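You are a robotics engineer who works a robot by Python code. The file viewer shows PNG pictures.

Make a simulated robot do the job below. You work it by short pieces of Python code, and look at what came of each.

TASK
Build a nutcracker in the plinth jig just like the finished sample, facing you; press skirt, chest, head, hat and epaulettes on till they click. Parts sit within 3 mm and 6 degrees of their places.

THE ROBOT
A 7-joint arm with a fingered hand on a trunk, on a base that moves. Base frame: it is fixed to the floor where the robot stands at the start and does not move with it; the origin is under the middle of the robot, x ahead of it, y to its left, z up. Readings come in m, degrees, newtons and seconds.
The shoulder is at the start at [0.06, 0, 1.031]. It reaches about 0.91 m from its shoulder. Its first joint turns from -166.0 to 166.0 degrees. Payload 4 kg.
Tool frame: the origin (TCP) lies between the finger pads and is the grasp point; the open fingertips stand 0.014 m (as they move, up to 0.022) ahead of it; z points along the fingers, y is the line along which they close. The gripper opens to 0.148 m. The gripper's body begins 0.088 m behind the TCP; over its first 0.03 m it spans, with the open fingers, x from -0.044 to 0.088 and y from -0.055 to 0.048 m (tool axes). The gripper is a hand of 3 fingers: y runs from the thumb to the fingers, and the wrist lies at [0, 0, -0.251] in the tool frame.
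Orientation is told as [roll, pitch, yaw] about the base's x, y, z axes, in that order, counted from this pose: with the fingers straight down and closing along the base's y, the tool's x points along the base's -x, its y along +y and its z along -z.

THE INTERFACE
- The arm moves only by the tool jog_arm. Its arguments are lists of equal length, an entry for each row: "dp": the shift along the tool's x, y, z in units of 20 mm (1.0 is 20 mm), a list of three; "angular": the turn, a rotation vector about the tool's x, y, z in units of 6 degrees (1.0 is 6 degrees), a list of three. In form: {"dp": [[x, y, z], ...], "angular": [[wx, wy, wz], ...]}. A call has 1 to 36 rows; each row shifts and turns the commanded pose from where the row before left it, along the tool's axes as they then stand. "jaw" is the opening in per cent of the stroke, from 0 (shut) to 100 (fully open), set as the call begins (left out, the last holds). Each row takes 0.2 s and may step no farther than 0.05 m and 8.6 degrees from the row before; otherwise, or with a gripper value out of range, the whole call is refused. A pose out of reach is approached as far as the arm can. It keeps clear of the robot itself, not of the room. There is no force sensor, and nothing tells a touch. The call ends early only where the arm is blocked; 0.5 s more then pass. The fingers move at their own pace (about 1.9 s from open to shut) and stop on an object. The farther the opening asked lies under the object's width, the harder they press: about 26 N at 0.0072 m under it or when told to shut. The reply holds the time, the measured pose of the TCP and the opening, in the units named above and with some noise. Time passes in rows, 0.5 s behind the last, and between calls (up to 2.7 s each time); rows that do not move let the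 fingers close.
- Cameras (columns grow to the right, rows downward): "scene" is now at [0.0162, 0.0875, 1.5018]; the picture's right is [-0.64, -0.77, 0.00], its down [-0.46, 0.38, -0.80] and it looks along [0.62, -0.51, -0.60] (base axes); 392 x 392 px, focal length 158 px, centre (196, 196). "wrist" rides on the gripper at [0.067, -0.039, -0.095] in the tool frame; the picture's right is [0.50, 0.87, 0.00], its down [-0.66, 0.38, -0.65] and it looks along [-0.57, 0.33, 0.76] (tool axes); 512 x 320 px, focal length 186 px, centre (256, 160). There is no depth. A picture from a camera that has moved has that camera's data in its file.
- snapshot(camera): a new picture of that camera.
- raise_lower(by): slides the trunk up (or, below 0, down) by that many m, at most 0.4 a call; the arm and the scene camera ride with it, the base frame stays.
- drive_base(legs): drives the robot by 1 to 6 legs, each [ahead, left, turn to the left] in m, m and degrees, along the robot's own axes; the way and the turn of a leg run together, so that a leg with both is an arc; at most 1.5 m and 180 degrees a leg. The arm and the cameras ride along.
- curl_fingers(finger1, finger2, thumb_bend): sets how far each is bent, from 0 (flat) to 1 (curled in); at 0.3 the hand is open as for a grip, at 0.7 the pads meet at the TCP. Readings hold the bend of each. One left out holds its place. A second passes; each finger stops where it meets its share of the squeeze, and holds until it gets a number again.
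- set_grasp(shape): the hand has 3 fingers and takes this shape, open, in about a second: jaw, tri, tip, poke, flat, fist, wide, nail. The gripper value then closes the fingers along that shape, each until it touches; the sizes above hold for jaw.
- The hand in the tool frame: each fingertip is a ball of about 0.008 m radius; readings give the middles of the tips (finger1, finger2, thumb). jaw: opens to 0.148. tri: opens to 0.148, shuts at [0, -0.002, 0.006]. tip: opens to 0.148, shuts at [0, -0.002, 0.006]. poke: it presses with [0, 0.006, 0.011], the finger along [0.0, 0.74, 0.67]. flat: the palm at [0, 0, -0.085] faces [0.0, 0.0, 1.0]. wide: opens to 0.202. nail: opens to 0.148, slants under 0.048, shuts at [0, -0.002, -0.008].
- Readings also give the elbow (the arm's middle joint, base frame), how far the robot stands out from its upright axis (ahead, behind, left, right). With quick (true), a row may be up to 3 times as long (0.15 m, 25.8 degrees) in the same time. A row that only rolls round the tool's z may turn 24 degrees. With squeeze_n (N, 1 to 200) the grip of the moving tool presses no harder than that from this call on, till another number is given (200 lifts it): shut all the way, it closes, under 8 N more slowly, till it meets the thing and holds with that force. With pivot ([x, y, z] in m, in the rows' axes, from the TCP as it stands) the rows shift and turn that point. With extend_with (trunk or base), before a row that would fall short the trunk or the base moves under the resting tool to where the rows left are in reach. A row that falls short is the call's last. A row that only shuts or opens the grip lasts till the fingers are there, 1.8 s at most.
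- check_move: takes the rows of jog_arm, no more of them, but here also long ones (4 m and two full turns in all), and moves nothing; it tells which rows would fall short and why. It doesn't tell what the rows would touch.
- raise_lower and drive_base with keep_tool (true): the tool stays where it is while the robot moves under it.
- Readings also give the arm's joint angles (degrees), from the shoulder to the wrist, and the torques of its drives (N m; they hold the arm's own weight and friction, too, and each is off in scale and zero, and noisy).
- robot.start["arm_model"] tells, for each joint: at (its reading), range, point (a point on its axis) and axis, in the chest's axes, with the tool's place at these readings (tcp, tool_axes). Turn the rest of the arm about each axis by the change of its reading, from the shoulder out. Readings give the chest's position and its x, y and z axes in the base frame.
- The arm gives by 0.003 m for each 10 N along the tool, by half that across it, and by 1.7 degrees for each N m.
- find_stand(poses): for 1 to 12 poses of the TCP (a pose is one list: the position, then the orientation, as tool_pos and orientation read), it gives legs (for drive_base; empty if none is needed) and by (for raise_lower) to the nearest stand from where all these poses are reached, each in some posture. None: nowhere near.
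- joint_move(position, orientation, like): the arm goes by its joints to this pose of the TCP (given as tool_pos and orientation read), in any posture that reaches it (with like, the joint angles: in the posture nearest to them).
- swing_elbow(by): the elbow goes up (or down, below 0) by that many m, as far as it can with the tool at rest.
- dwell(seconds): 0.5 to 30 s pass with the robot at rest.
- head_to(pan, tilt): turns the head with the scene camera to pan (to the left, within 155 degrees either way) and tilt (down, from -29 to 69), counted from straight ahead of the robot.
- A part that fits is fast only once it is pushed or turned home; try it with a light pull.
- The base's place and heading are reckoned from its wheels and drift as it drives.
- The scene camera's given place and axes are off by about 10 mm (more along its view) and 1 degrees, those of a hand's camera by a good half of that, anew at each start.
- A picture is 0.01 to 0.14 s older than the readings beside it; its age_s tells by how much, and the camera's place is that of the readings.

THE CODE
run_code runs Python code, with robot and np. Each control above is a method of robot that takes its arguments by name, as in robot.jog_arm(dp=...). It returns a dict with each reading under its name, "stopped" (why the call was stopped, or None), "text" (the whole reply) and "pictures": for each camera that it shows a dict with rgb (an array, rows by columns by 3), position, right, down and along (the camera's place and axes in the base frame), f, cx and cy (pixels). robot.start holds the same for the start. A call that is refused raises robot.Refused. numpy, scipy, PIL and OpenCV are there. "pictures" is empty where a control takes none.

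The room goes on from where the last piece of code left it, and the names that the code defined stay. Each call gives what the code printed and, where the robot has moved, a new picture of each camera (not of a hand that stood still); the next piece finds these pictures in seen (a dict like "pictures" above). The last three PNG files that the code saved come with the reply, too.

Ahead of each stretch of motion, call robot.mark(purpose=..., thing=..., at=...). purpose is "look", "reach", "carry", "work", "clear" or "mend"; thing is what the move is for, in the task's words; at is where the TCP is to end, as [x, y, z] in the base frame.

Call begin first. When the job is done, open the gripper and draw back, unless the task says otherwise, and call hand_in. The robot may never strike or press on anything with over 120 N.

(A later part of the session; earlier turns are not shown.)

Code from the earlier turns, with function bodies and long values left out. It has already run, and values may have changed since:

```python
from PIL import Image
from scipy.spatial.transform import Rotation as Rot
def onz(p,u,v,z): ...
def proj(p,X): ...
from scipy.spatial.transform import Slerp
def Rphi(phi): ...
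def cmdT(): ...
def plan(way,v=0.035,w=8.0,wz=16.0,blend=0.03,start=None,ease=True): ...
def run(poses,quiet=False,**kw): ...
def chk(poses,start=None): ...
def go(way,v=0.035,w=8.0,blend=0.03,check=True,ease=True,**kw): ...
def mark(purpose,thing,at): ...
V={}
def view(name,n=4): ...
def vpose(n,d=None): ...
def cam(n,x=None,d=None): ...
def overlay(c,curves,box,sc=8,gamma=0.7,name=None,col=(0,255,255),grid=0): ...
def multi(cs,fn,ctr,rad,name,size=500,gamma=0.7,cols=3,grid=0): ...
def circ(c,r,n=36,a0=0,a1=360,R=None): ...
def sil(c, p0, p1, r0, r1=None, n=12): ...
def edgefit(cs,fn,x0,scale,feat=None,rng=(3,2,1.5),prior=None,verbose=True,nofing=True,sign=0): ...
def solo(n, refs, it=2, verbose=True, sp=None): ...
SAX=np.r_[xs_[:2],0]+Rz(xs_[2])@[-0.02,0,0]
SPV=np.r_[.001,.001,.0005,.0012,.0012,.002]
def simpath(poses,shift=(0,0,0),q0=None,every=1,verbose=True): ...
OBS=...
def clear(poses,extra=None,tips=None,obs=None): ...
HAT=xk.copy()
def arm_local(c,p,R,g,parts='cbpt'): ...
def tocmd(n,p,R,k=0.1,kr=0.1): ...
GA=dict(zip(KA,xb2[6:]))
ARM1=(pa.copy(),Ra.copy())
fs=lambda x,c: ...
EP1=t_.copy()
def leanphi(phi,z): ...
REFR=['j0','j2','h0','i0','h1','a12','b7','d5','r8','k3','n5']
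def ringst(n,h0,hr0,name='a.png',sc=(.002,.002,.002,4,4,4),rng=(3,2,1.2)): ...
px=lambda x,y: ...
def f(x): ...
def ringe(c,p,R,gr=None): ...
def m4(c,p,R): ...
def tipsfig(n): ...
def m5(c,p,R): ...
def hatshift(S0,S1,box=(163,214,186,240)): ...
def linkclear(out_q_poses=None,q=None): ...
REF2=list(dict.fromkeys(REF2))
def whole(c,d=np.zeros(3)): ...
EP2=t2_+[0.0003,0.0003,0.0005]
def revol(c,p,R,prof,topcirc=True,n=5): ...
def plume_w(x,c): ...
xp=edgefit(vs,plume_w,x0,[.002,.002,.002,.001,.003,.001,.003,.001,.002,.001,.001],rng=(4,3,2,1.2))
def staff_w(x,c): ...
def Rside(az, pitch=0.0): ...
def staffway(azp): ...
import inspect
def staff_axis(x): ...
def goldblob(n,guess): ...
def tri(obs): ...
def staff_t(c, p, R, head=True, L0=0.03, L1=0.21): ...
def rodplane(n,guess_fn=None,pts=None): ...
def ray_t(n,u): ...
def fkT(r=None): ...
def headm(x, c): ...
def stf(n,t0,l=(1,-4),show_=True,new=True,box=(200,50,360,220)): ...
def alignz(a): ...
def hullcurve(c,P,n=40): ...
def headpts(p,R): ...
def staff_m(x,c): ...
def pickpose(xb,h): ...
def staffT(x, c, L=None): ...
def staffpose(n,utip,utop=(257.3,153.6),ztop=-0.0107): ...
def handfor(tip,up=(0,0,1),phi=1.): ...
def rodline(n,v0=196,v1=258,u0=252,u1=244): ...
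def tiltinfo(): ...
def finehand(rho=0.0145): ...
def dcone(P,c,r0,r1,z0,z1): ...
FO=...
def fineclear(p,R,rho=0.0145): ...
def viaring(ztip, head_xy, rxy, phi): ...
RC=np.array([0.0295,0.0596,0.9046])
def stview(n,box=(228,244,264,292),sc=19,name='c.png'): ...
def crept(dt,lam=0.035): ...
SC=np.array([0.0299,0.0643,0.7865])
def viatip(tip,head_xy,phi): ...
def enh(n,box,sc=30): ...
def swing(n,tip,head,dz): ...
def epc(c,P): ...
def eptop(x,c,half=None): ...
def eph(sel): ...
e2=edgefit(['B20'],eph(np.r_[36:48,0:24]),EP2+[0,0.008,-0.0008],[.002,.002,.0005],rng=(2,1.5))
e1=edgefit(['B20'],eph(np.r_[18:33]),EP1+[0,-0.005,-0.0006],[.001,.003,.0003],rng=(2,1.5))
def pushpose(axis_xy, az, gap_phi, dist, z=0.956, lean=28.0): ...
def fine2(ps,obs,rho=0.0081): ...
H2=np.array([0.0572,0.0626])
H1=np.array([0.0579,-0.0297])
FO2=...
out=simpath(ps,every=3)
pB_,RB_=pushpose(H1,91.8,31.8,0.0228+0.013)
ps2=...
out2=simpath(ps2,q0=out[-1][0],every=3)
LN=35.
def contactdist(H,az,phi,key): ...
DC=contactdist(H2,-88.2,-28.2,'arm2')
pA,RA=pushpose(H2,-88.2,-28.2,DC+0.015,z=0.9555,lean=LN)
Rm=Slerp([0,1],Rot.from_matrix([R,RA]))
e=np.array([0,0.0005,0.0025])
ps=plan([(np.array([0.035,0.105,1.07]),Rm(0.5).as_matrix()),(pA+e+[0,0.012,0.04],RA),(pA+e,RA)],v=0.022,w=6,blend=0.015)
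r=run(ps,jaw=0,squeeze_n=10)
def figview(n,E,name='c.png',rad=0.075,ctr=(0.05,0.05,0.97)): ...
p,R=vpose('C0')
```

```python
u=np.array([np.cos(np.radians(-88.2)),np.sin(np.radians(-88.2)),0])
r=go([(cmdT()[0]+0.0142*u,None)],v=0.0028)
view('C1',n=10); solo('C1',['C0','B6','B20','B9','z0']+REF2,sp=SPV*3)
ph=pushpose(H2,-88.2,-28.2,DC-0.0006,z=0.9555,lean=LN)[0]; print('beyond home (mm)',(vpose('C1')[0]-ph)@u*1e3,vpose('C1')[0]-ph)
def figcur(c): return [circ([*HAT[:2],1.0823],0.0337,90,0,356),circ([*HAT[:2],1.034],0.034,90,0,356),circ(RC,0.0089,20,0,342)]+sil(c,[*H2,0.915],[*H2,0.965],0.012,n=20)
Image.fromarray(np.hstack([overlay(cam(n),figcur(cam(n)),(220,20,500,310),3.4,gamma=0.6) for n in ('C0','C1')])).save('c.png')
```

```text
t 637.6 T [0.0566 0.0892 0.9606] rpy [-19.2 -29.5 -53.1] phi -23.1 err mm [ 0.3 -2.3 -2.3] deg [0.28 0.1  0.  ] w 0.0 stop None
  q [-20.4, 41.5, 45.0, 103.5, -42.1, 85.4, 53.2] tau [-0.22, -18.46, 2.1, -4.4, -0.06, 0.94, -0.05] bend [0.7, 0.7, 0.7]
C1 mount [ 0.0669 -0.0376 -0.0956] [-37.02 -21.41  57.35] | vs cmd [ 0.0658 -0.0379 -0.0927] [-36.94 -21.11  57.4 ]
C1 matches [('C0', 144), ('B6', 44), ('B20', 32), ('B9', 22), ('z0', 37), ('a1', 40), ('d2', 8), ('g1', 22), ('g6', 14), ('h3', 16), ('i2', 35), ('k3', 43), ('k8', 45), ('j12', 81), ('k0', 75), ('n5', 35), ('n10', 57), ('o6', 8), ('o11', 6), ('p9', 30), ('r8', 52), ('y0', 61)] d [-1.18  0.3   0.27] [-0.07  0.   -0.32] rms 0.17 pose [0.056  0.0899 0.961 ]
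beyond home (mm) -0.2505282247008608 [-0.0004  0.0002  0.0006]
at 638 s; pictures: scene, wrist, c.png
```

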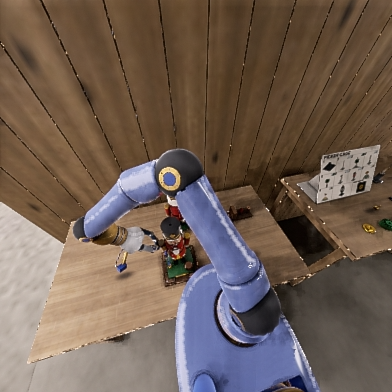

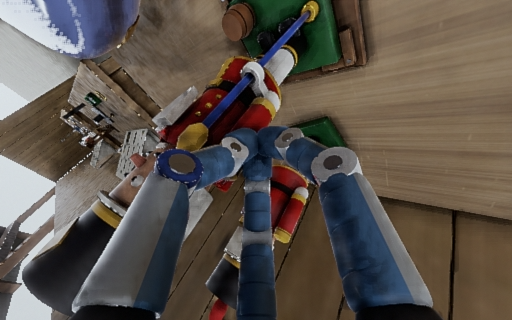

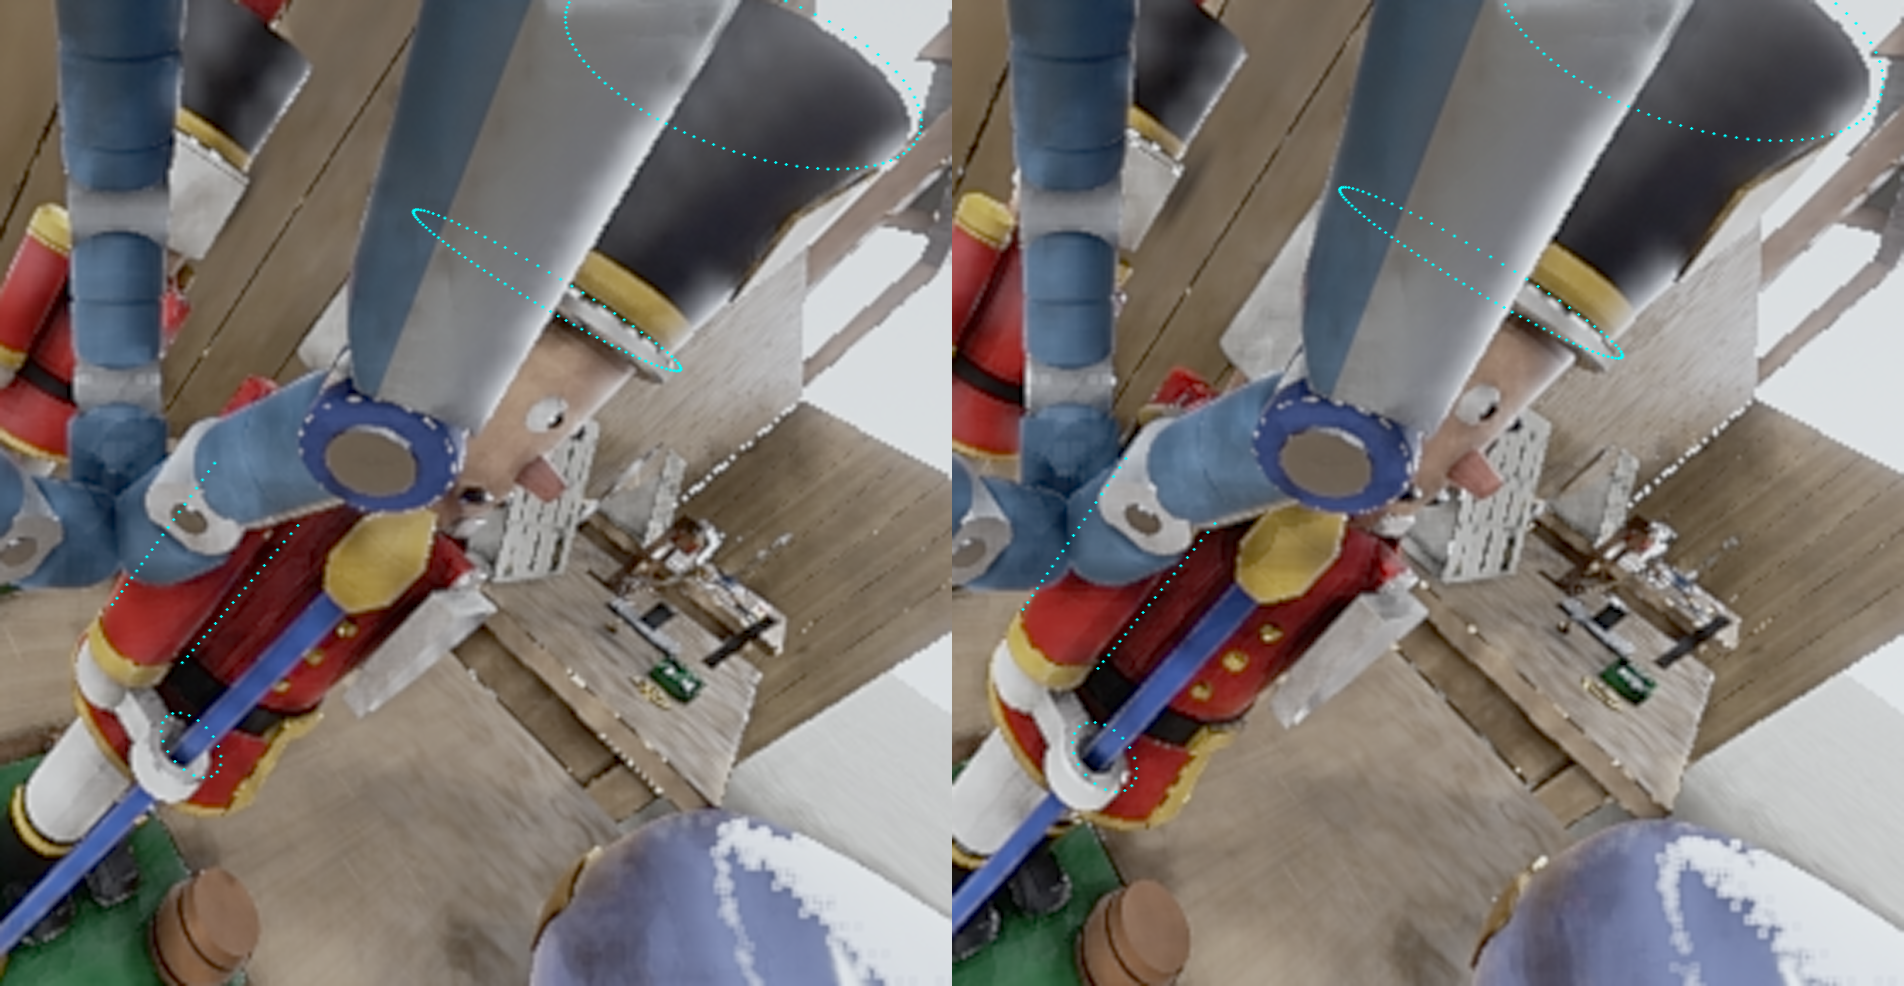

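```python
r=go([(cmdT()[0]+0.002*u,None)],v=0.002)
view('C2',n=10); solo('C2',['C0','C1','B6','B20','B9','z0']+REF2,sp=SPV*3)
print('beyond home (mm)',(vpose('C2')[0]-ph)@u*1e3,vpose('C2')[0]-ph)
def hatm2(x,c):
    P=np.r_[x[:2],0]; cu=circ(P+[0,0,1.0823],0.0337,120,0,357); 
    return [cu]
ims=[]
for n in ('C0','C1','C2'):
    c=cam(n); uu=proj(c,[0.03,0.017,1.06]).astype(int); u2=proj(c,[*H2,0.925]).astype(int)
    ims.append(np.vstack([overlay(c,figcur(c),(uu[0]-55,uu[1]-50,uu[0]+55,uu[1]+50),5.5,gamma=0.6),overlay(c,figcur(c),(u2[0]-25,u2[1]-20,u2[0]+30,u2[1]+30),11,gamma=0.6)]))
Image.fromarray(np.hstack(ims)).save('c.png')
```

```text
t 638.6 T [0.0543 0.088  0.9613] rpy [-19.1 -29.5 -53.1] phi -23.1 err mm [-2.1 -1.6 -1.6] deg [0.33 0.04 0.05] w 0.0 stop None
  q [-20.3, 41.2, 45.1, 104.0, -42.0, 85.2, 53.3] tau [0.04, -19.07, 2.21, -4.3, -0.05, 1.01, -0.06] bend [0.7, 0.7, 0.7]
C2 mount [ 0.0675 -0.0361 -0.0947] [-36.92 -21.46  57.33] | vs cmd [ 0.0679 -0.0385 -0.0927] [-36.93 -21.11  57.4 ]
C2 matches [('C0', 144), ('C1', 152), ('B6', 43), ('B20', 31), ('B9', 21), ('z0', 38), ('a1', 39), ('d2', 8), ('g1', 22), ('g6', 14), ('h3', 17), ('i2', 35), ('k3', 43), ('k8', 45), ('j12', 82), ('k0', 77), ('n5', 35), ('n10', 59), ('o6', 8), ('o11', 6), ('p9', 30), ('r8', 55), ('y0', 61)] d [-0.67 -0.21  0.69] [-0.07  0.   -0.34] rms 0.16 pose [0.0546 0.0884 0.9614]
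beyond home (mm) 1.212266682356748 [-0.0018 -0.0013  0.0009]
at 639 s; pictures: scene, wrist, c.png
```

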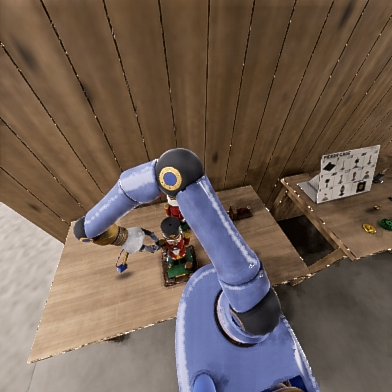

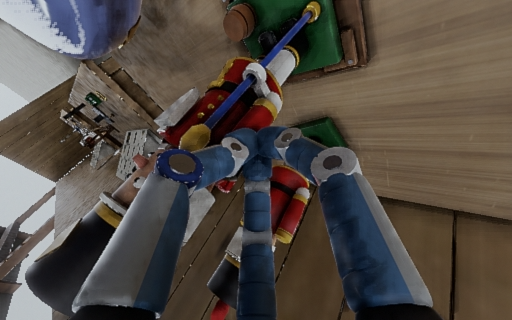

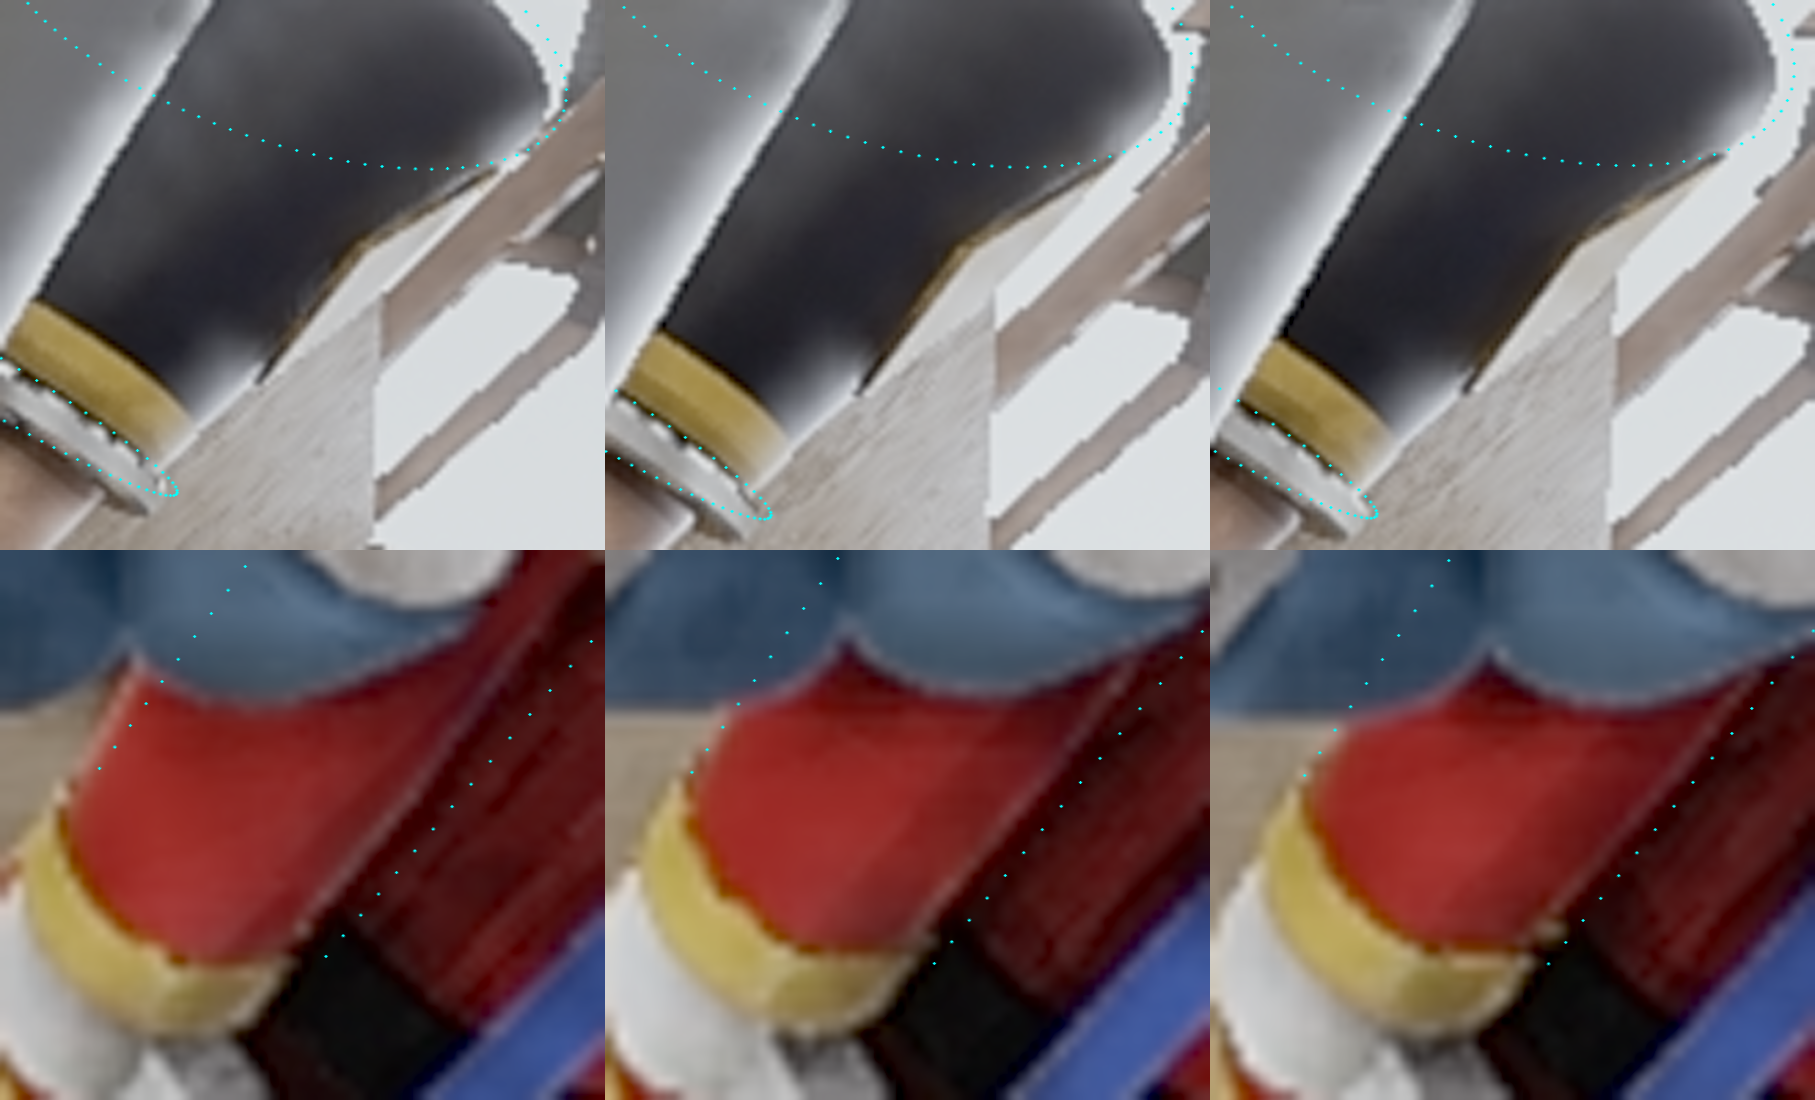

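```python
def oncyl(c,u,ctr,rad):
    d=c['along']+(u[0]-c['cx'])/c['f']*c['right']+(u[1]-c['cy'])/c['f']*c['down']; P=c['position']
    a=d[:2]@d[:2]; b=d[:2]@(P[:2]-ctr); cc=(P[:2]-ctr)@(P[:2]-ctr)-rad**2; return P+d*(-b-np.sqrt(b*b-a*cc))/a
def darkspot(n,u,h=4):
    a=V[n]['rgb'].astype(float).sum(2); x0,y0=int(u[0])-h,int(u[1])-h; b=a[y0:y0+2*h+1,x0:x0+2*h+1]; w=np.clip(np.percentile(b,35)*0.75-b,0,None)
    yy,xx=np.mgrid[:2*h+1,:2*h+1]; return np.array([(w*xx).sum()/w.sum()+x0+.5,(w*yy).sum()/w.sum()+y0+.5])
u0=darkspot('C0',(220+553/3.4,20+417/3.4)); E=oncyl(cam('C0'),u0,HAT[:2],0.0305); print(u0,E)
for n in ('C1','C2'):
    c=cam(n); pu=proj(c,E); uu=darkspot(n,pu); J=np.stack([proj(c,E+[0,0.001,0])-pu,proj(c,E+[0,0,0.001])-pu],1); print(n,pu,uu,'dY,dZ mm',np.linalg.solve(J,uu-pu))
multi(['C0','C1','C2'],lambda c:[np.array([E])],E,0.02,'c.png',size=500)
```

```text
[384.0025 144.1763] [0.0292 0.0292 1.0127]
C1 [378.2671 141.4501] [378.0698 141.6026] dY,dZ mm [ 0.0812 -0.1429]
C2 [375.429 140.255] [375.489  140.4932] dY,dZ mm [-0.4506 -0.1145]
at 639 s; pictures: c.png
```

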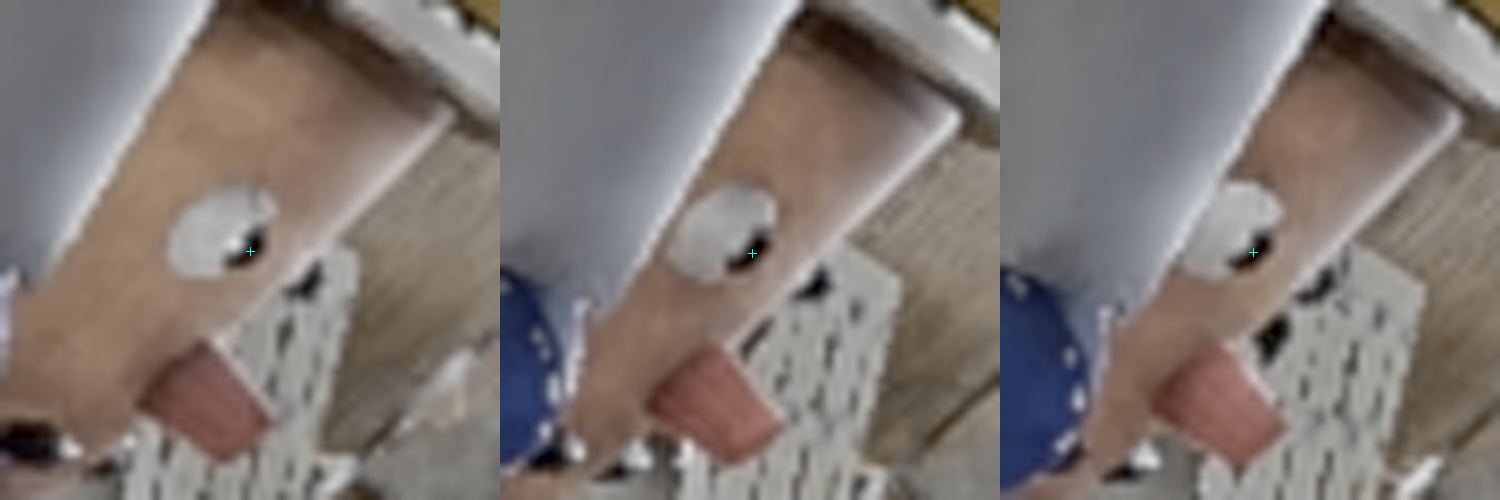

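```python
DC1=contactdist(H1,91.8,31.8,'arm1')-0.0006; print(DC1)
ph1,RB_=pushpose(H1,91.8,31.8,DC1,z=0.9560,lean=LN); u1=-u
pB_=ph1-0.013*u1
mark('mend','plain arm',ph1)
p,R=cmdT(); e=np.array([0.001,0.0,0.003])
way=[(p+[0,0.014,0.008],R),(p+[-0.012,0.026,0.06],R),(np.array([0.0,0.085,1.105]),leanphi(-12,[0.05,-0.25,-1])),(np.array([-0.012,0.0,1.12]),leanphi(8,[0.1,0.05,-1])),(np.array([0.02,-0.075,1.07]),leanphi(24,[0.03,0.42,-1])),(pB_+e+[0,-0.012,0.04],RB_),(pB_+e,RB_)]
ps=plan(way,v=0.025,w=6,blend=0.012); print(len(ps),fine2(ps[1:],FO2)); print(chk(ps))
r=run(ps); linkclear()
view('C3',n=10); solo('C3',['B6','B20','B9','r8']+REF2,sp=SPV*3)
print('short of home (mm)',(ph1-vpose('C3')[0])@u1*1e3,vpose('C3')[0]-ph1)
def figcur1(c): return [circ([*HAT[:2],1.0823],0.0337,90,0,356),circ([*HAT[:2],1.034],0.034,90,0,356)]+sil(c,[*H1,0.915],[*H1,0.965],0.0118,n=20)
overlay(cam('C3'),figcur1(cam('C3')),(20,10,320,310),3.4,gamma=0.6,grid=20,name='c.png');
```

```text
0.0236
22 {'hat': (26.0, 12, 6), 'hair': (40.3, 19, 6), 'chest': (35.7, 20, 6), 'staff': (27.2, 0, 6), 'ep2': (19.4, 0, 6), 'arm2': (26.3, 0, 6), 'ep1': (12.8, 20, 6), 'arm1': (11.9, 20, 6), 'sample': (83.1, 20, -45), 'handle': (62.1, 20, 6)}
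every row is in reach
t 643.5 T [ 0.0604 -0.0711  0.9619] rpy [35.1  0.1  1.9] phi 31.9 err mm [ 0.3 -1.4 -2. ] deg [0.1  0.1  0.13] w 0.0 stop None
  q [2.0, 12.9, -13.5, 138.9, 48.5, 52.2, -145.6] tau [0.04, -10.84, -0.23, -3.88, 0.37, 0.64, -0.06] bend [0.7, 0.7, 0.7]
links {'hat': 0.169, 'sample top': 0.195, 'sample plume': 0.208, 'sample': 0.214, 'staff': 0.288, 'plume': 0.38}
C3 mount [ 0.066  -0.0381 -0.0944] [-36.96 -21.33  57.41] | vs cmd [ 0.0655 -0.0407 -0.0936] [-36.97 -21.12  57.44]
C3 matches [('B6', 33), ('B20', 42), ('B9', 43), ('r8', 45), ('a1', 48), ('a6', 60), ('d2', 58), ('g1', 21), ('g6', 41), ('h3', 54), ('i2', 21), ('k3', 26), ('k8', 31), ('j12', 26), ('k0', 35), ('n5', 28), ('n10', 32), ('o6', 18), ('o11', 37), ('p9', 90), ('r8', 45), ('y0', 6)] d [-1.18  1.73  0.34] [-0.08 -0.03 -0.3 ] rms 0.12 pose [ 0.0598 -0.0689  0.9621]
short of home (mm) 12.200267404471216 [ 0.001  -0.0122  0.0012]
at 643 s; pictures: scene, wrist, c.png
```

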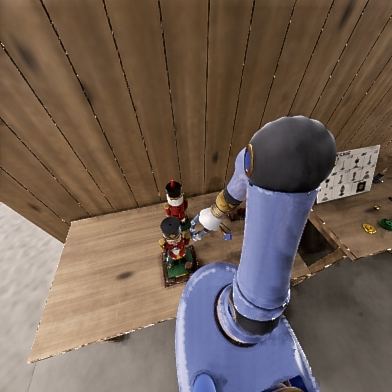

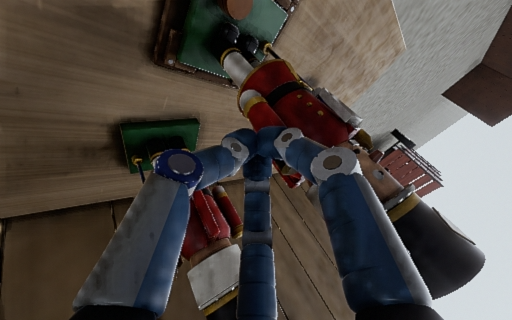

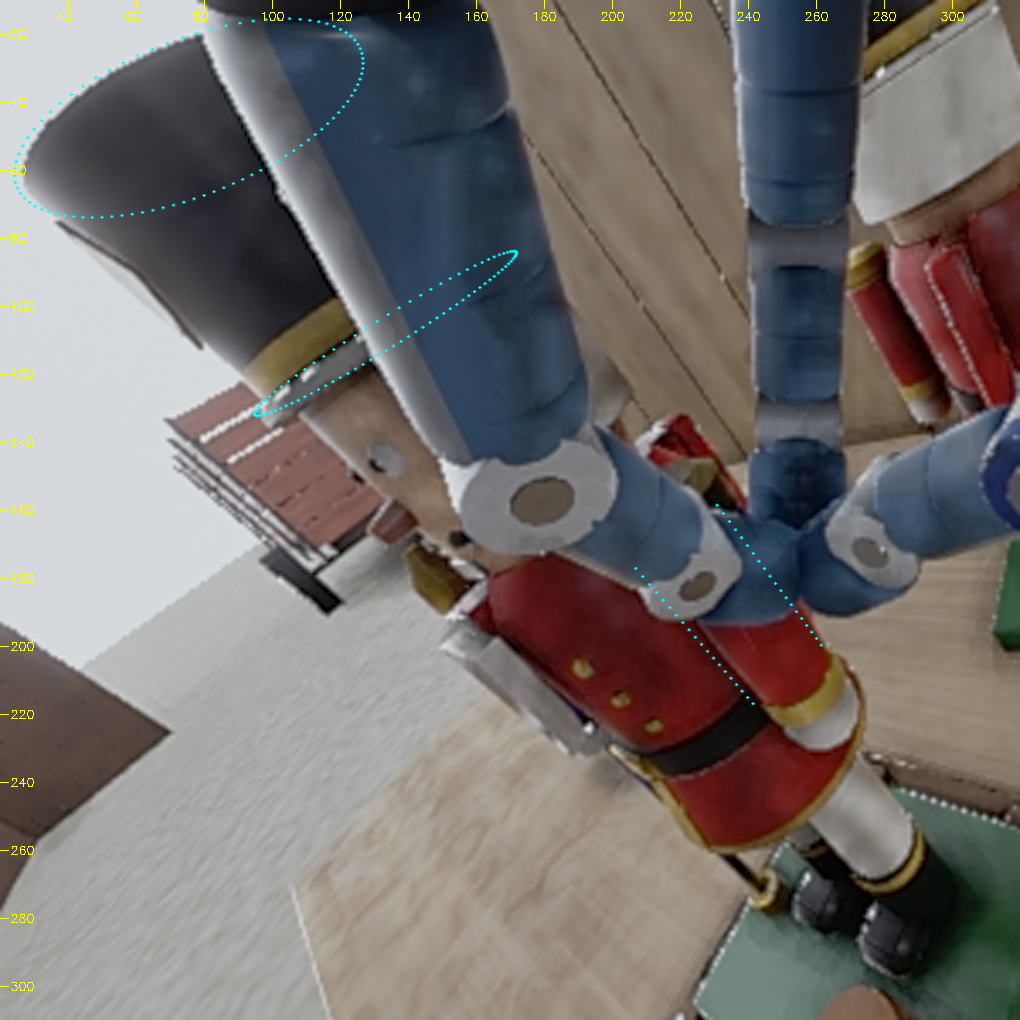

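```python
p,R=cmdT()
r=go([(p+0.004*u1+[-0.0007,0,-0.0005],None),(p+0.0133*u1+[-0.0007,0,-0.0005],None)],v=0.0028,blend=0.002)
view('C4',n=10); solo('C4',['C3','B6','B20','B9','r8']+REF2,sp=SPV*3)
print('beyond home (mm)',(vpose('C4')[0]-ph1)@u1*1e3,vpose('C4')[0]-ph1)
def brightspot(n,u,h=3):
    a=V[n]['rgb'].astype(float)[...,1]; x0,y0=int(u[0])-h,int(u[1])-h; b=a[y0:y0+2*h+1,x0:x0+2*h+1]; w=np.clip(b-np.percentile(b,40),0,None)
    yy,xx=np.mgrid[:2*h+1,:2*h+1]; return np.array([(w*xx).sum()/w.sum()+x0+.5,(w*yy).sum()/w.sum()+y0+.5])
BT=[oncyl(cam('C3'),brightspot('C3',brightspot('C3',(20+a/3.4,10+b/3.4))),HAT[:2],0.035) for a,b in ((582,668),(621,699),(654,726))]
EY=oncyl(cam('C3'),darkspot('C3',(20+375/3.4,10+459/3.4),3),HAT[:2],0.0305); print(BT,EY)
def leanchk(n):
    c=cam(n)
    for E,f in [(b,brightspot) for b in BT]+[(EY,lambda n,u:darkspot(n,u,3))]:
        pu=proj(c,E); uu=f(n,f(n,pu)); J=np.stack([proj(c,E+[0,0.001,0])-pu,proj(c,E+[0,0,0.001])-pu],1); print(n,'dY,dZ mm',np.round(np.linalg.solve(J,uu-pu),2))
leanchk('C4')
Image.fromarray(np.hstack([overlay(cam(n),figcur1(cam(n))+[np.array([b]) for b in BT+[EY]],(110,120,290,260),5.4,gamma=0.6) for n in ('C3','C4')])).save('c.png')
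```

```text
t 645.1 T [ 0.0592 -0.0589  0.961 ] rpy [35.   0.2  1.8] phi 31.8 err mm [ 0.2 -2.5 -2.4] deg [-0.01  0.2   0.03] w 0.0 stop None
  q [0.8, 12.4, -12.2, 139.9, 50.0, 50.7, -144.8] tau [-0.53, -11.59, 0.43, -2.98, 0.44, 1.34, -0.06] bend [0.7, 0.7, 0.7]
C4 mount [ 0.0674 -0.038  -0.0938] [-37.12 -21.42  57.32] | vs cmd [ 0.0671 -0.0413 -0.0935] [-37.01 -21.29  57.46]
C4 matches [('C3', 119), ('B6', 37), ('B20', 43), ('B9', 46), ('r8', 43), ('a1', 43), ('a6', 53), ('d2', 51), ('g1', 26), ('g6', 38), ('h3', 50), ('i2', 17), ('k3', 23), ('k8', 31), ('j12', 20), ('k0', 34), ('n5', 27), ('n10', 30), ('o6', 13), ('o11', 35), ('p9', 90), ('r8', 43), ('y0', 6)] d [-1.07  1.61 -0.12] [-0.05 -0.08 -0.27] rms 0.11 pose [ 0.058  -0.0566  0.9607]
beyond home (mm) 0.11120244804013389 [-0.0007  0.0001 -0.0003]
[array([ 0.0281, -0.0024,  0.9478]), array([ 0.0289, -0.0035,  0.9344]), array([ 0.0301, -0.0051,  0.9223])] [0.0295 0.0043 1.0127]
C4 dY,dZ mm [-0.49  0.34]
C4 dY,dZ mm [0.22 0.14]
C4 dY,dZ mm [ 0.59 -0.22]
C4 dY,dZ mm [ 0.18 -0.23]
at 645 s; pictures: scene, wrist, c.png
```

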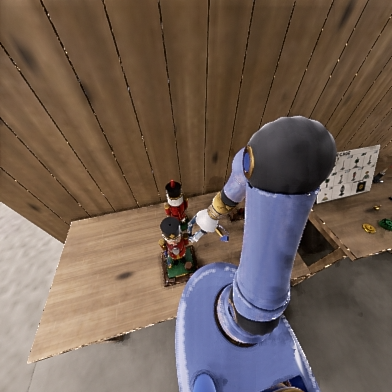

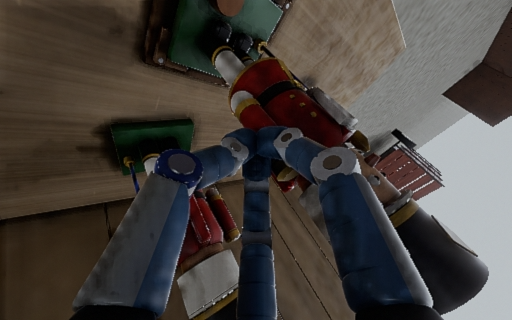

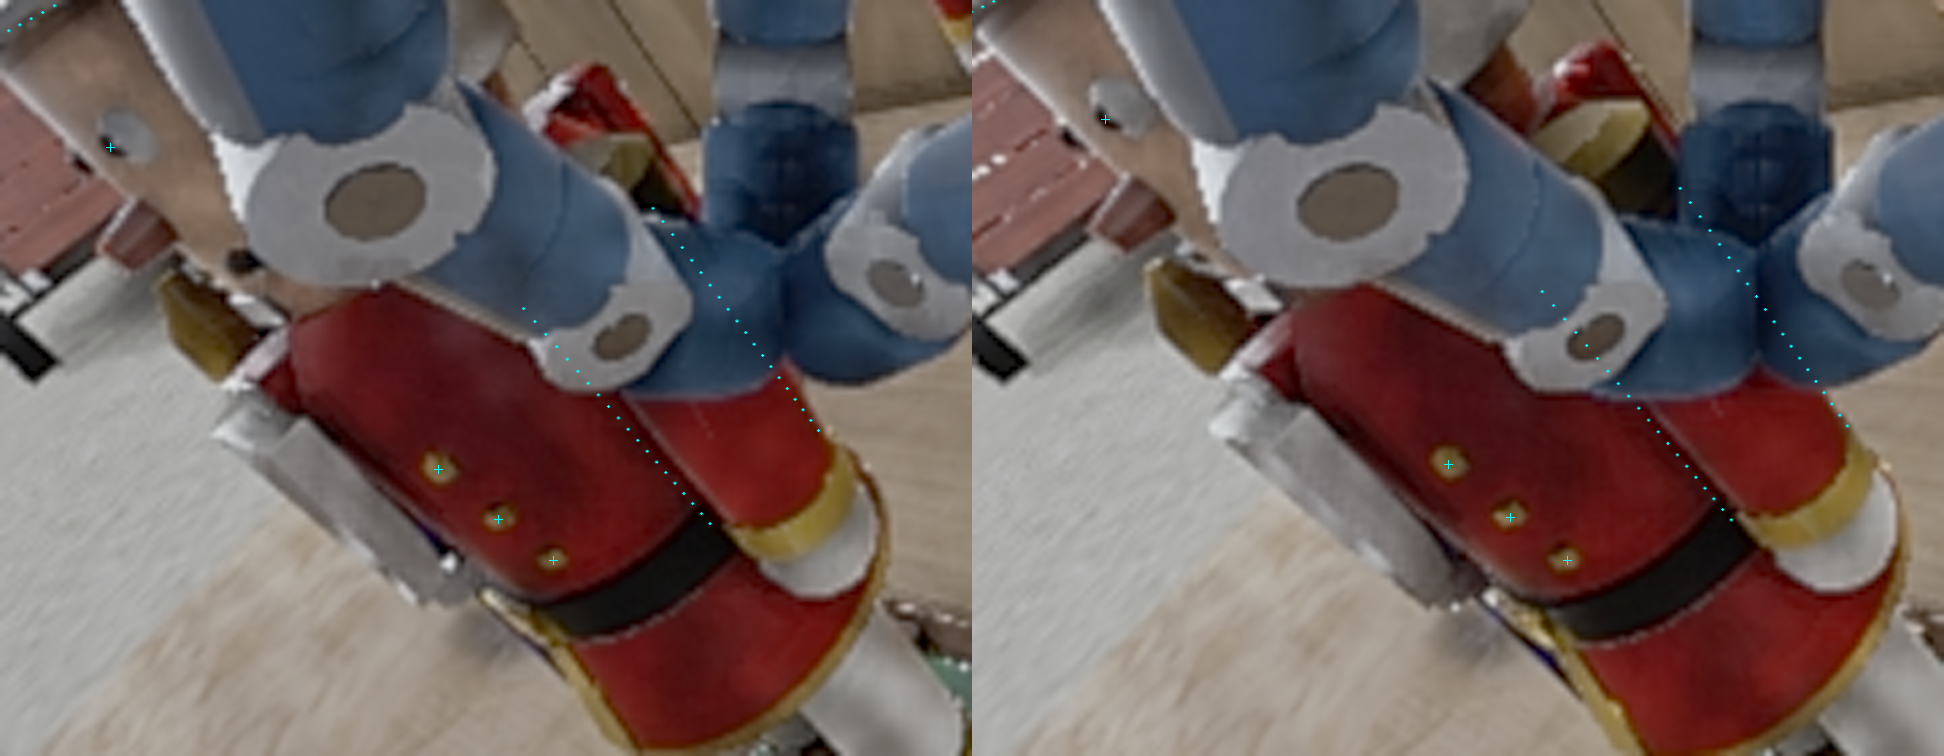

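```python
r=go([(cmdT()[0]+0.0016*u1,None)],v=0.002)
view('C5',n=10); solo('C5',['C3','C4','B6','B20','B9','r8']+REF2,sp=SPV*3)
print('beyond home (mm)',(vpose('C5')[0]-ph1)@u1*1e3,vpose('C5')[0]-ph1); leanchk('C5')
Image.fromarray(np.hstack([overlay(cam(n),figcur1(cam(n))+[np.array([b]) for b in BT+[EY]],(110,120,290,260),5.4,gamma=0.6) for n in ('C4','C5')])).save('c.png')
```

```text
t 645.9 T [ 0.0586 -0.0578  0.9603] rpy [35.   0.2  1.7] phi 31.7 err mm [-0.4 -2.9 -3.1] deg [-0.01  0.2  -0.07] w 0.0 stop None
  q [0.7, 12.3, -12.1, 140.1, 50.2, 50.5, -144.7] tau [-0.66, -10.84, 0.37, -3.21, 0.46, 1.34, -0.07] bend [0.7, 0.7, 0.7]
C5 mount [ 0.0671 -0.0376 -0.0943] [-37.07 -21.4   57.2 ] | vs cmd [ 0.0675 -0.0416 -0.0936] [-36.98 -21.35  57.4 ]
C5 matches [('C3', 120), ('C4', 125), ('B6', 35), ('B20', 43), ('B9', 46), ('r8', 43), ('a1', 43), ('a6', 54), ('d2', 51), ('g1', 25), ('g6', 38), ('h3', 50), ('i2', 17), ('k3', 23), ('k8', 31), ('j12', 19), ('k0', 35), ('n5', 27), ('n10', 30), ('o6', 13), ('o11', 33), ('p9', 91), ('r8', 43), ('y0', 6)] d [-0.78  1.75  0.44] [-0.03 -0.05 -0.23] rms 0.11 pose [ 0.0578 -0.0553  0.9608]
beyond home (mm) 1.4417280515055837 [-0.001   0.0014 -0.0001]
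C5 dY,dZ mm [ 1.86 -0.47]
C5 dY,dZ mm [1.06 0.98]
C5 dY,dZ mm [1.4  0.57]
C5 dY,dZ mm [1.81 0.3 ]
at 646 s; pictures: scene, wrist, c.png
```

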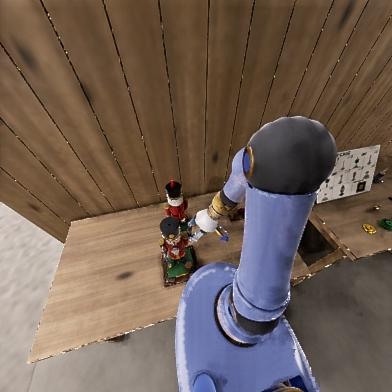

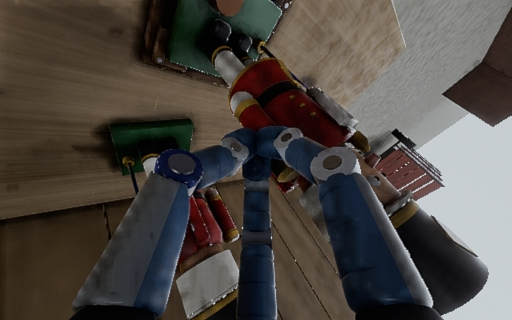

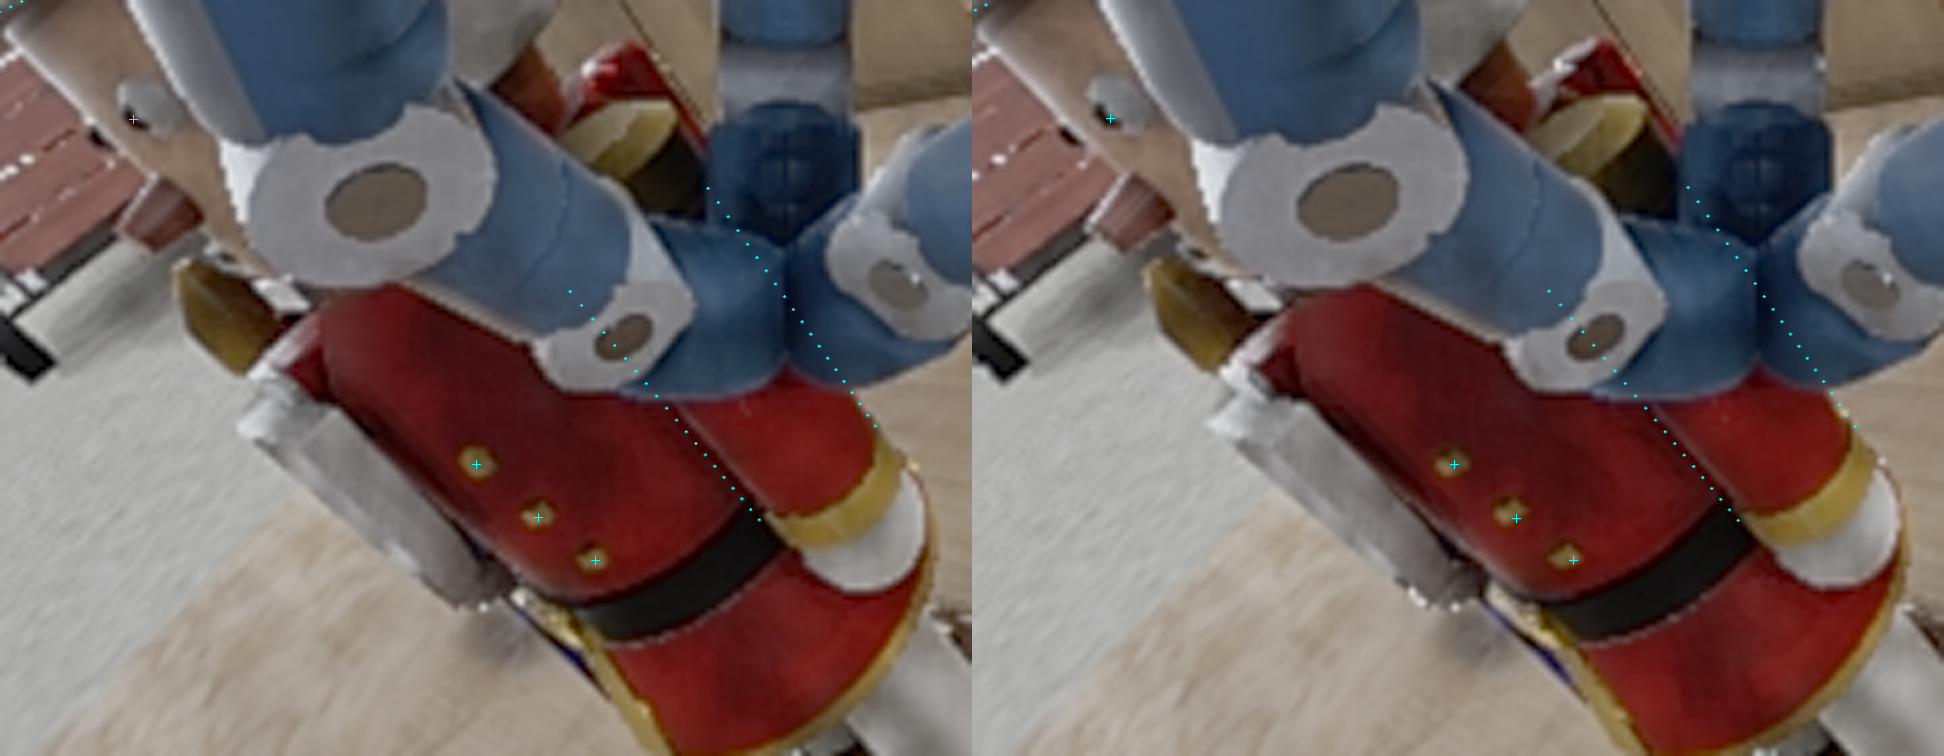

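```python
PLM=np.array([0.234,-0.3936,0.7709]); Rpl=Rphi(30)
p,R=cmdT()
mark('clear','plain arm',p-0.015*u1)
pg=PLM+[0.002,0,0.0176+0.006]
ps0=[(p-d*u1,R) for d in (0.001,0.0025,0.006)]
ps=plan([(p-0.025*u1+[0,0,0.003],R),(np.array([0.11,-0.19,0.95]),leanphi(31,[0,0.3,-1])),(pg+[-0.01,0.015,0.085],Rpl),(pg+[0,0,0.045],Rpl)],v=0.035,w=7,blend=0.015,start=ps0[-1])
OB=dict(OBS); OB.pop('staff'); OB['holder']=(np.array([0.231,-0.443]),0.011,0.74,0.79)
print(len(ps)); clear(ps[3:],tips=[[0.022,0.0125,0.006],[-0.022,0.0125,0.006],[0,-0.025,0.006]],obs=OB); print(chk(ps0+ps))
run(ps0+ps[:2],quiet=True)
mark('reach','plume',pg)
r=run(ps[2:],jaw=22)
view('D0',n=10); solo('D0',['B0','B1','B2','B5']+REFR+['s0'],sp=SPV*3)
xq=edgefit(['B0','B1','D0'],plume_w,xp,[.002,.002,.002,.0005,.001,.0005,.001,.0005,.001,.001,.0005],rng=(2.5,1.5))
multi(['B1','D0'],lambda c:plume_w(xq,c),PLM+[0,0,0.012],0.045,'c.png',size=900)
```

```text
14
   body (0.1249, 0, [0.036, 0.02, -0.012])
   head (0.1269, 0, [0.036, 0.02, -0.012])
   beard (0.1515, 0, [0.036, 0.02, -0.012])
   handle (0.15, 0, [0.036, 0.02, -0.012])
   sample (0.0917, 0, [-0.044, 0.025, -0.035])
   sample top (0.1207, 0, [-0.044, 0.025, -0.035])
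   hat (0.1322, 0, [0.044, 0.025, -0.035])
   arm1 (0.1008, 0, [0.036, 0.02, -0.012])
   jig (0.1878, 0, [0.022, 0.012, 0.006])
   wall (0.1695, 10, [-0.044, 0.025, -0.035])
   rack (0.017, 10, [0.022, 0.012, 0.006])
   sample plume (0.1447, 0, [-0.044, 0.025, -0.035])
   arm2 (0.1943, 0, [0.036, 0.02, -0.012])
   ring (0.21, 0, [0.036, 0.02, -0.012])
   plume (0.0181, 10, [0.022, 0.012, 0.006])
   holder (0.0367, 10, [0.0, -0.025, 0.006])
every row is in reach
t 650.2 T [ 0.2363 -0.3951  0.8355] rpy [0.3 0.  0. ] phi 30.0 err mm [ 0.3 -1.5 -4. ] deg [0.3  0.   0.03] w 0.0321 stop None
  q [14.3, 52.0, -22.2, 88.8, 25.5, 44.6, -137.1] tau [0.26, -24.47, -1.53, -4.71, 0.01, -0.08, -0.07] bend [0.61, 0.61, 0.61]
D0 mount [ 0.0655 -0.0369 -0.0943] [-36.94 -21.32  57.34] | vs cmd [ 0.0651 -0.0389 -0.0901] [-37.22 -21.17  57.39]
D0 matches [('B0', 47), ('B1', 49), ('B2', 49), ('B5', 50), ('j0', 7), ('j2', 9), ('h0', 4), ('i0', 7), ('h1', 6), ('b7', 13), ('r8', 19), ('k3', 23), ('n5', 23), ('s0', 19)] d [-3.37  0.46  0.01] [ 0.    0.03 -0.13] rms 0.17 pose [ 0.2337 -0.3937  0.8351]
fit [ 0.2338 -0.3937  0.7722  0.0073  0.0136  0.0101  0.0269  0.0086  0.0407  0.0001  0.0092] sd [0.0004 0.0003 0.001  0.0002 0.0007 0.0001 0.0006 0.0002 0.0007 0.0004 0.0002] rms 0.7
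at 650 s; pictures: scene, wrist, c.png
```

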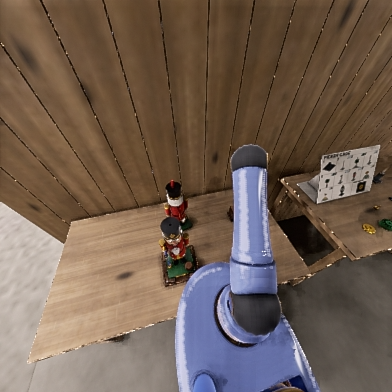

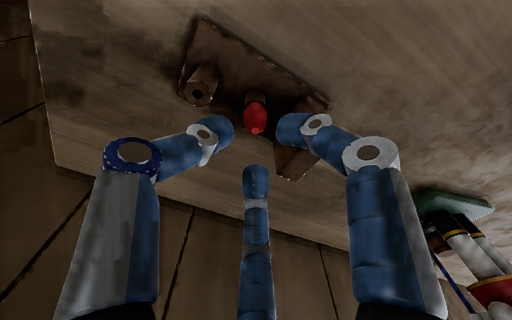

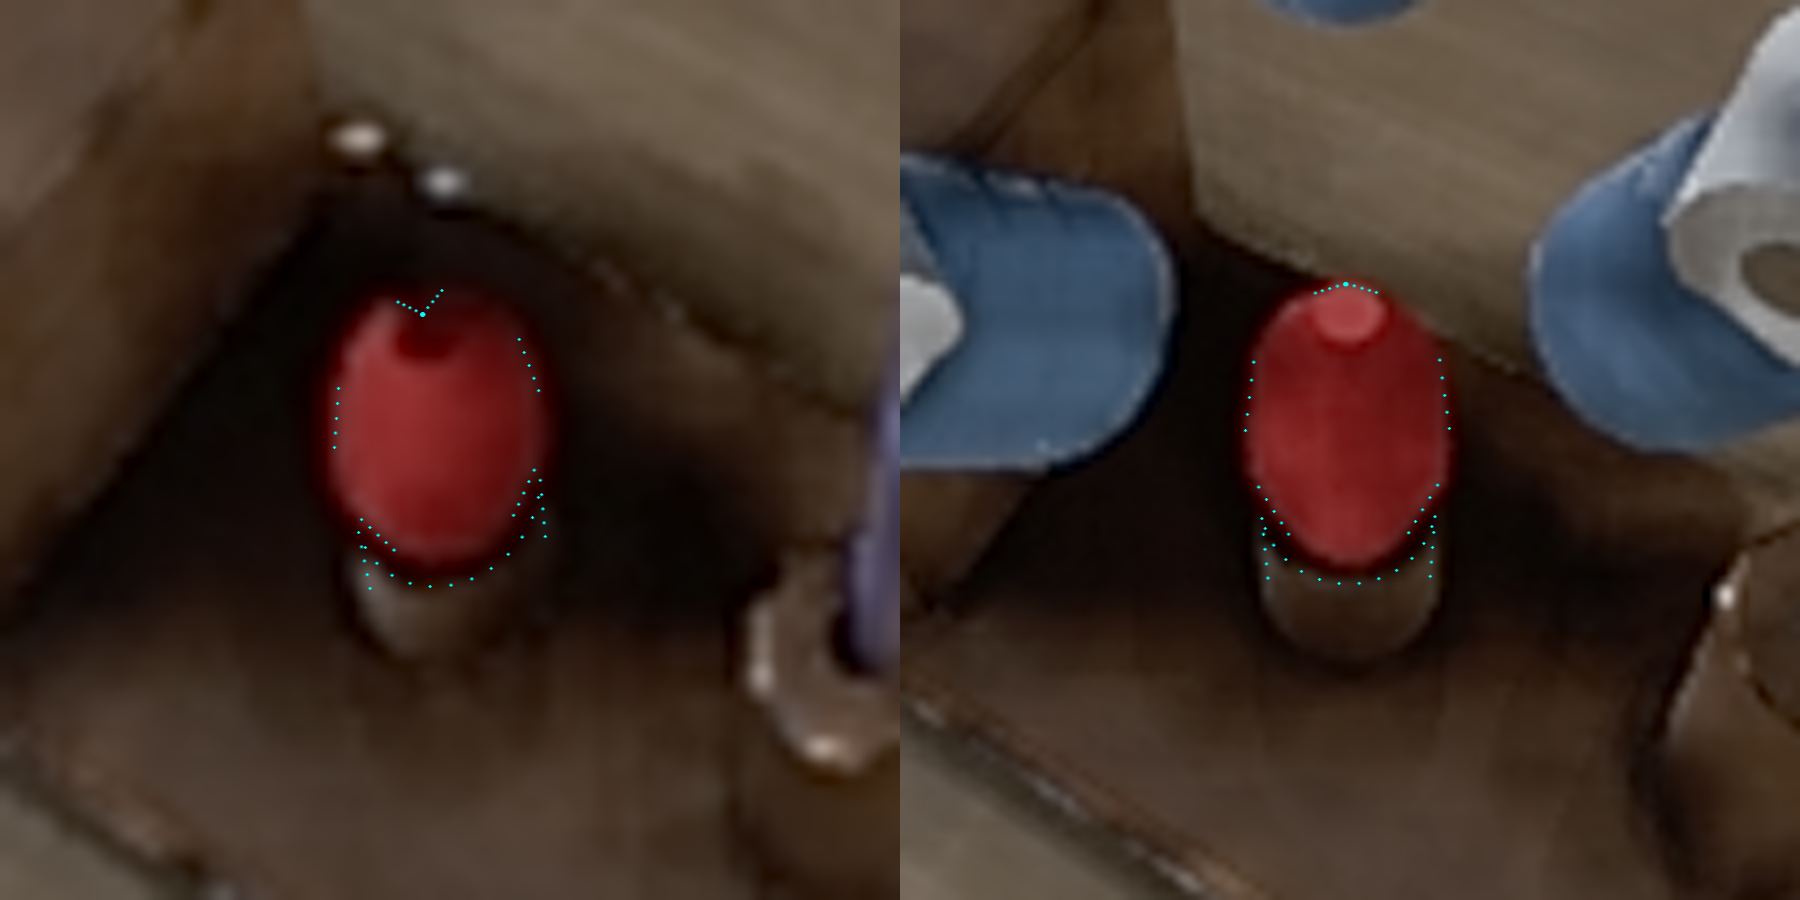

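```python
c=cam('D0')
for uv in ((512-276,320-172),(512-292,320-181),(512-274,320-150)): print([np.round(onz(c,*uv,z),4) for z in (0.755,0.80)])
PLM=np.array([0.2338,-0.3937,0.7715]); pg=np.r_[PLM[:2],0.7885+0.006]
yb=onz(c,512-276,320-172,0.80)[1]; assert yb>-0.368 or onz(c,512-276,320-172,0.755)[0]>0.27, yb
r=go([tocmd('D0',pg,Rpl,k=0,kr=0)],v=0.012)
view('D1',n=10); solo('D1',['D0','B0','B1','B2','B5']+REFR+['s0'],sp=SPV*3)
print(vpose('D1')[0]-pg)
PP=[(0,0.0065),(0.0143,0.0098),(0.0265,0.0087),(0.0385,0.003)]
def plumem(c,p,R): return [hullcurve(c,np.vstack([circ([0,0,z],r_,48,0,352.5) for z,r_ in PP])@R.T+p,48),circ([0,0,PP[-1][0]],0.003,12,0,330)@R.T+p]
multi(['D0','D1'],lambda c:plumem(c,PLM,np.eye(3)),PLM+[0,0,0.015],0.05,'c.png',size=900)
```

```text
[array([ 0.3052, -0.3217,  0.755 ]), array([ 0.2697, -0.3502,  0.8   ])]
[array([ 0.3092, -0.2925,  0.755 ]), array([ 0.2726, -0.3285,  0.8   ])]
[array([ 0.2755, -0.3444,  0.755 ]), array([ 0.2476, -0.3669,  0.8   ])]
t 651.7 T [ 0.238  -0.3928  0.7953] rpy [-0.3 -0.3  0.1] phi 30.1 err mm [ 2.   0.8 -3.6] deg [-0.01 -0.28  0.03] w 0.0321 stop None
  q [15.3, 56.2, -20.1, 88.2, 26.4, 39.9, -137.4] tau [-0.08, -23.96, -1.8, -4.89, -0.12, 0.13, -0.01] bend [0.61, 0.61, 0.61]
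D1 mount [ 0.067  -0.0388 -0.0951] [-37.07 -21.34  57.4 ] | vs cmd [ 0.0655 -0.038  -0.0911] [-37.21 -21.58  57.29]
D1 matches [('D0', 44), ('B0', 23), ('B1', 28), ('B2', 27), ('B5', 24), ('j0', 4), ('j2', 4), ('h0', 3), ('i0', 3), ('h1', 5), ('b7', 4), ('r8', 7), ('k3', 10), ('n5', 10), ('s0', 12)] d [-2.97 -0.18  0.6 ] [-0.03  0.02 -0.16] rms 0.21 pose [ 0.2351 -0.393   0.7959]
[0.0013 0.0007 0.0014]
at 652 s; pictures: scene, wrist, c.png
```

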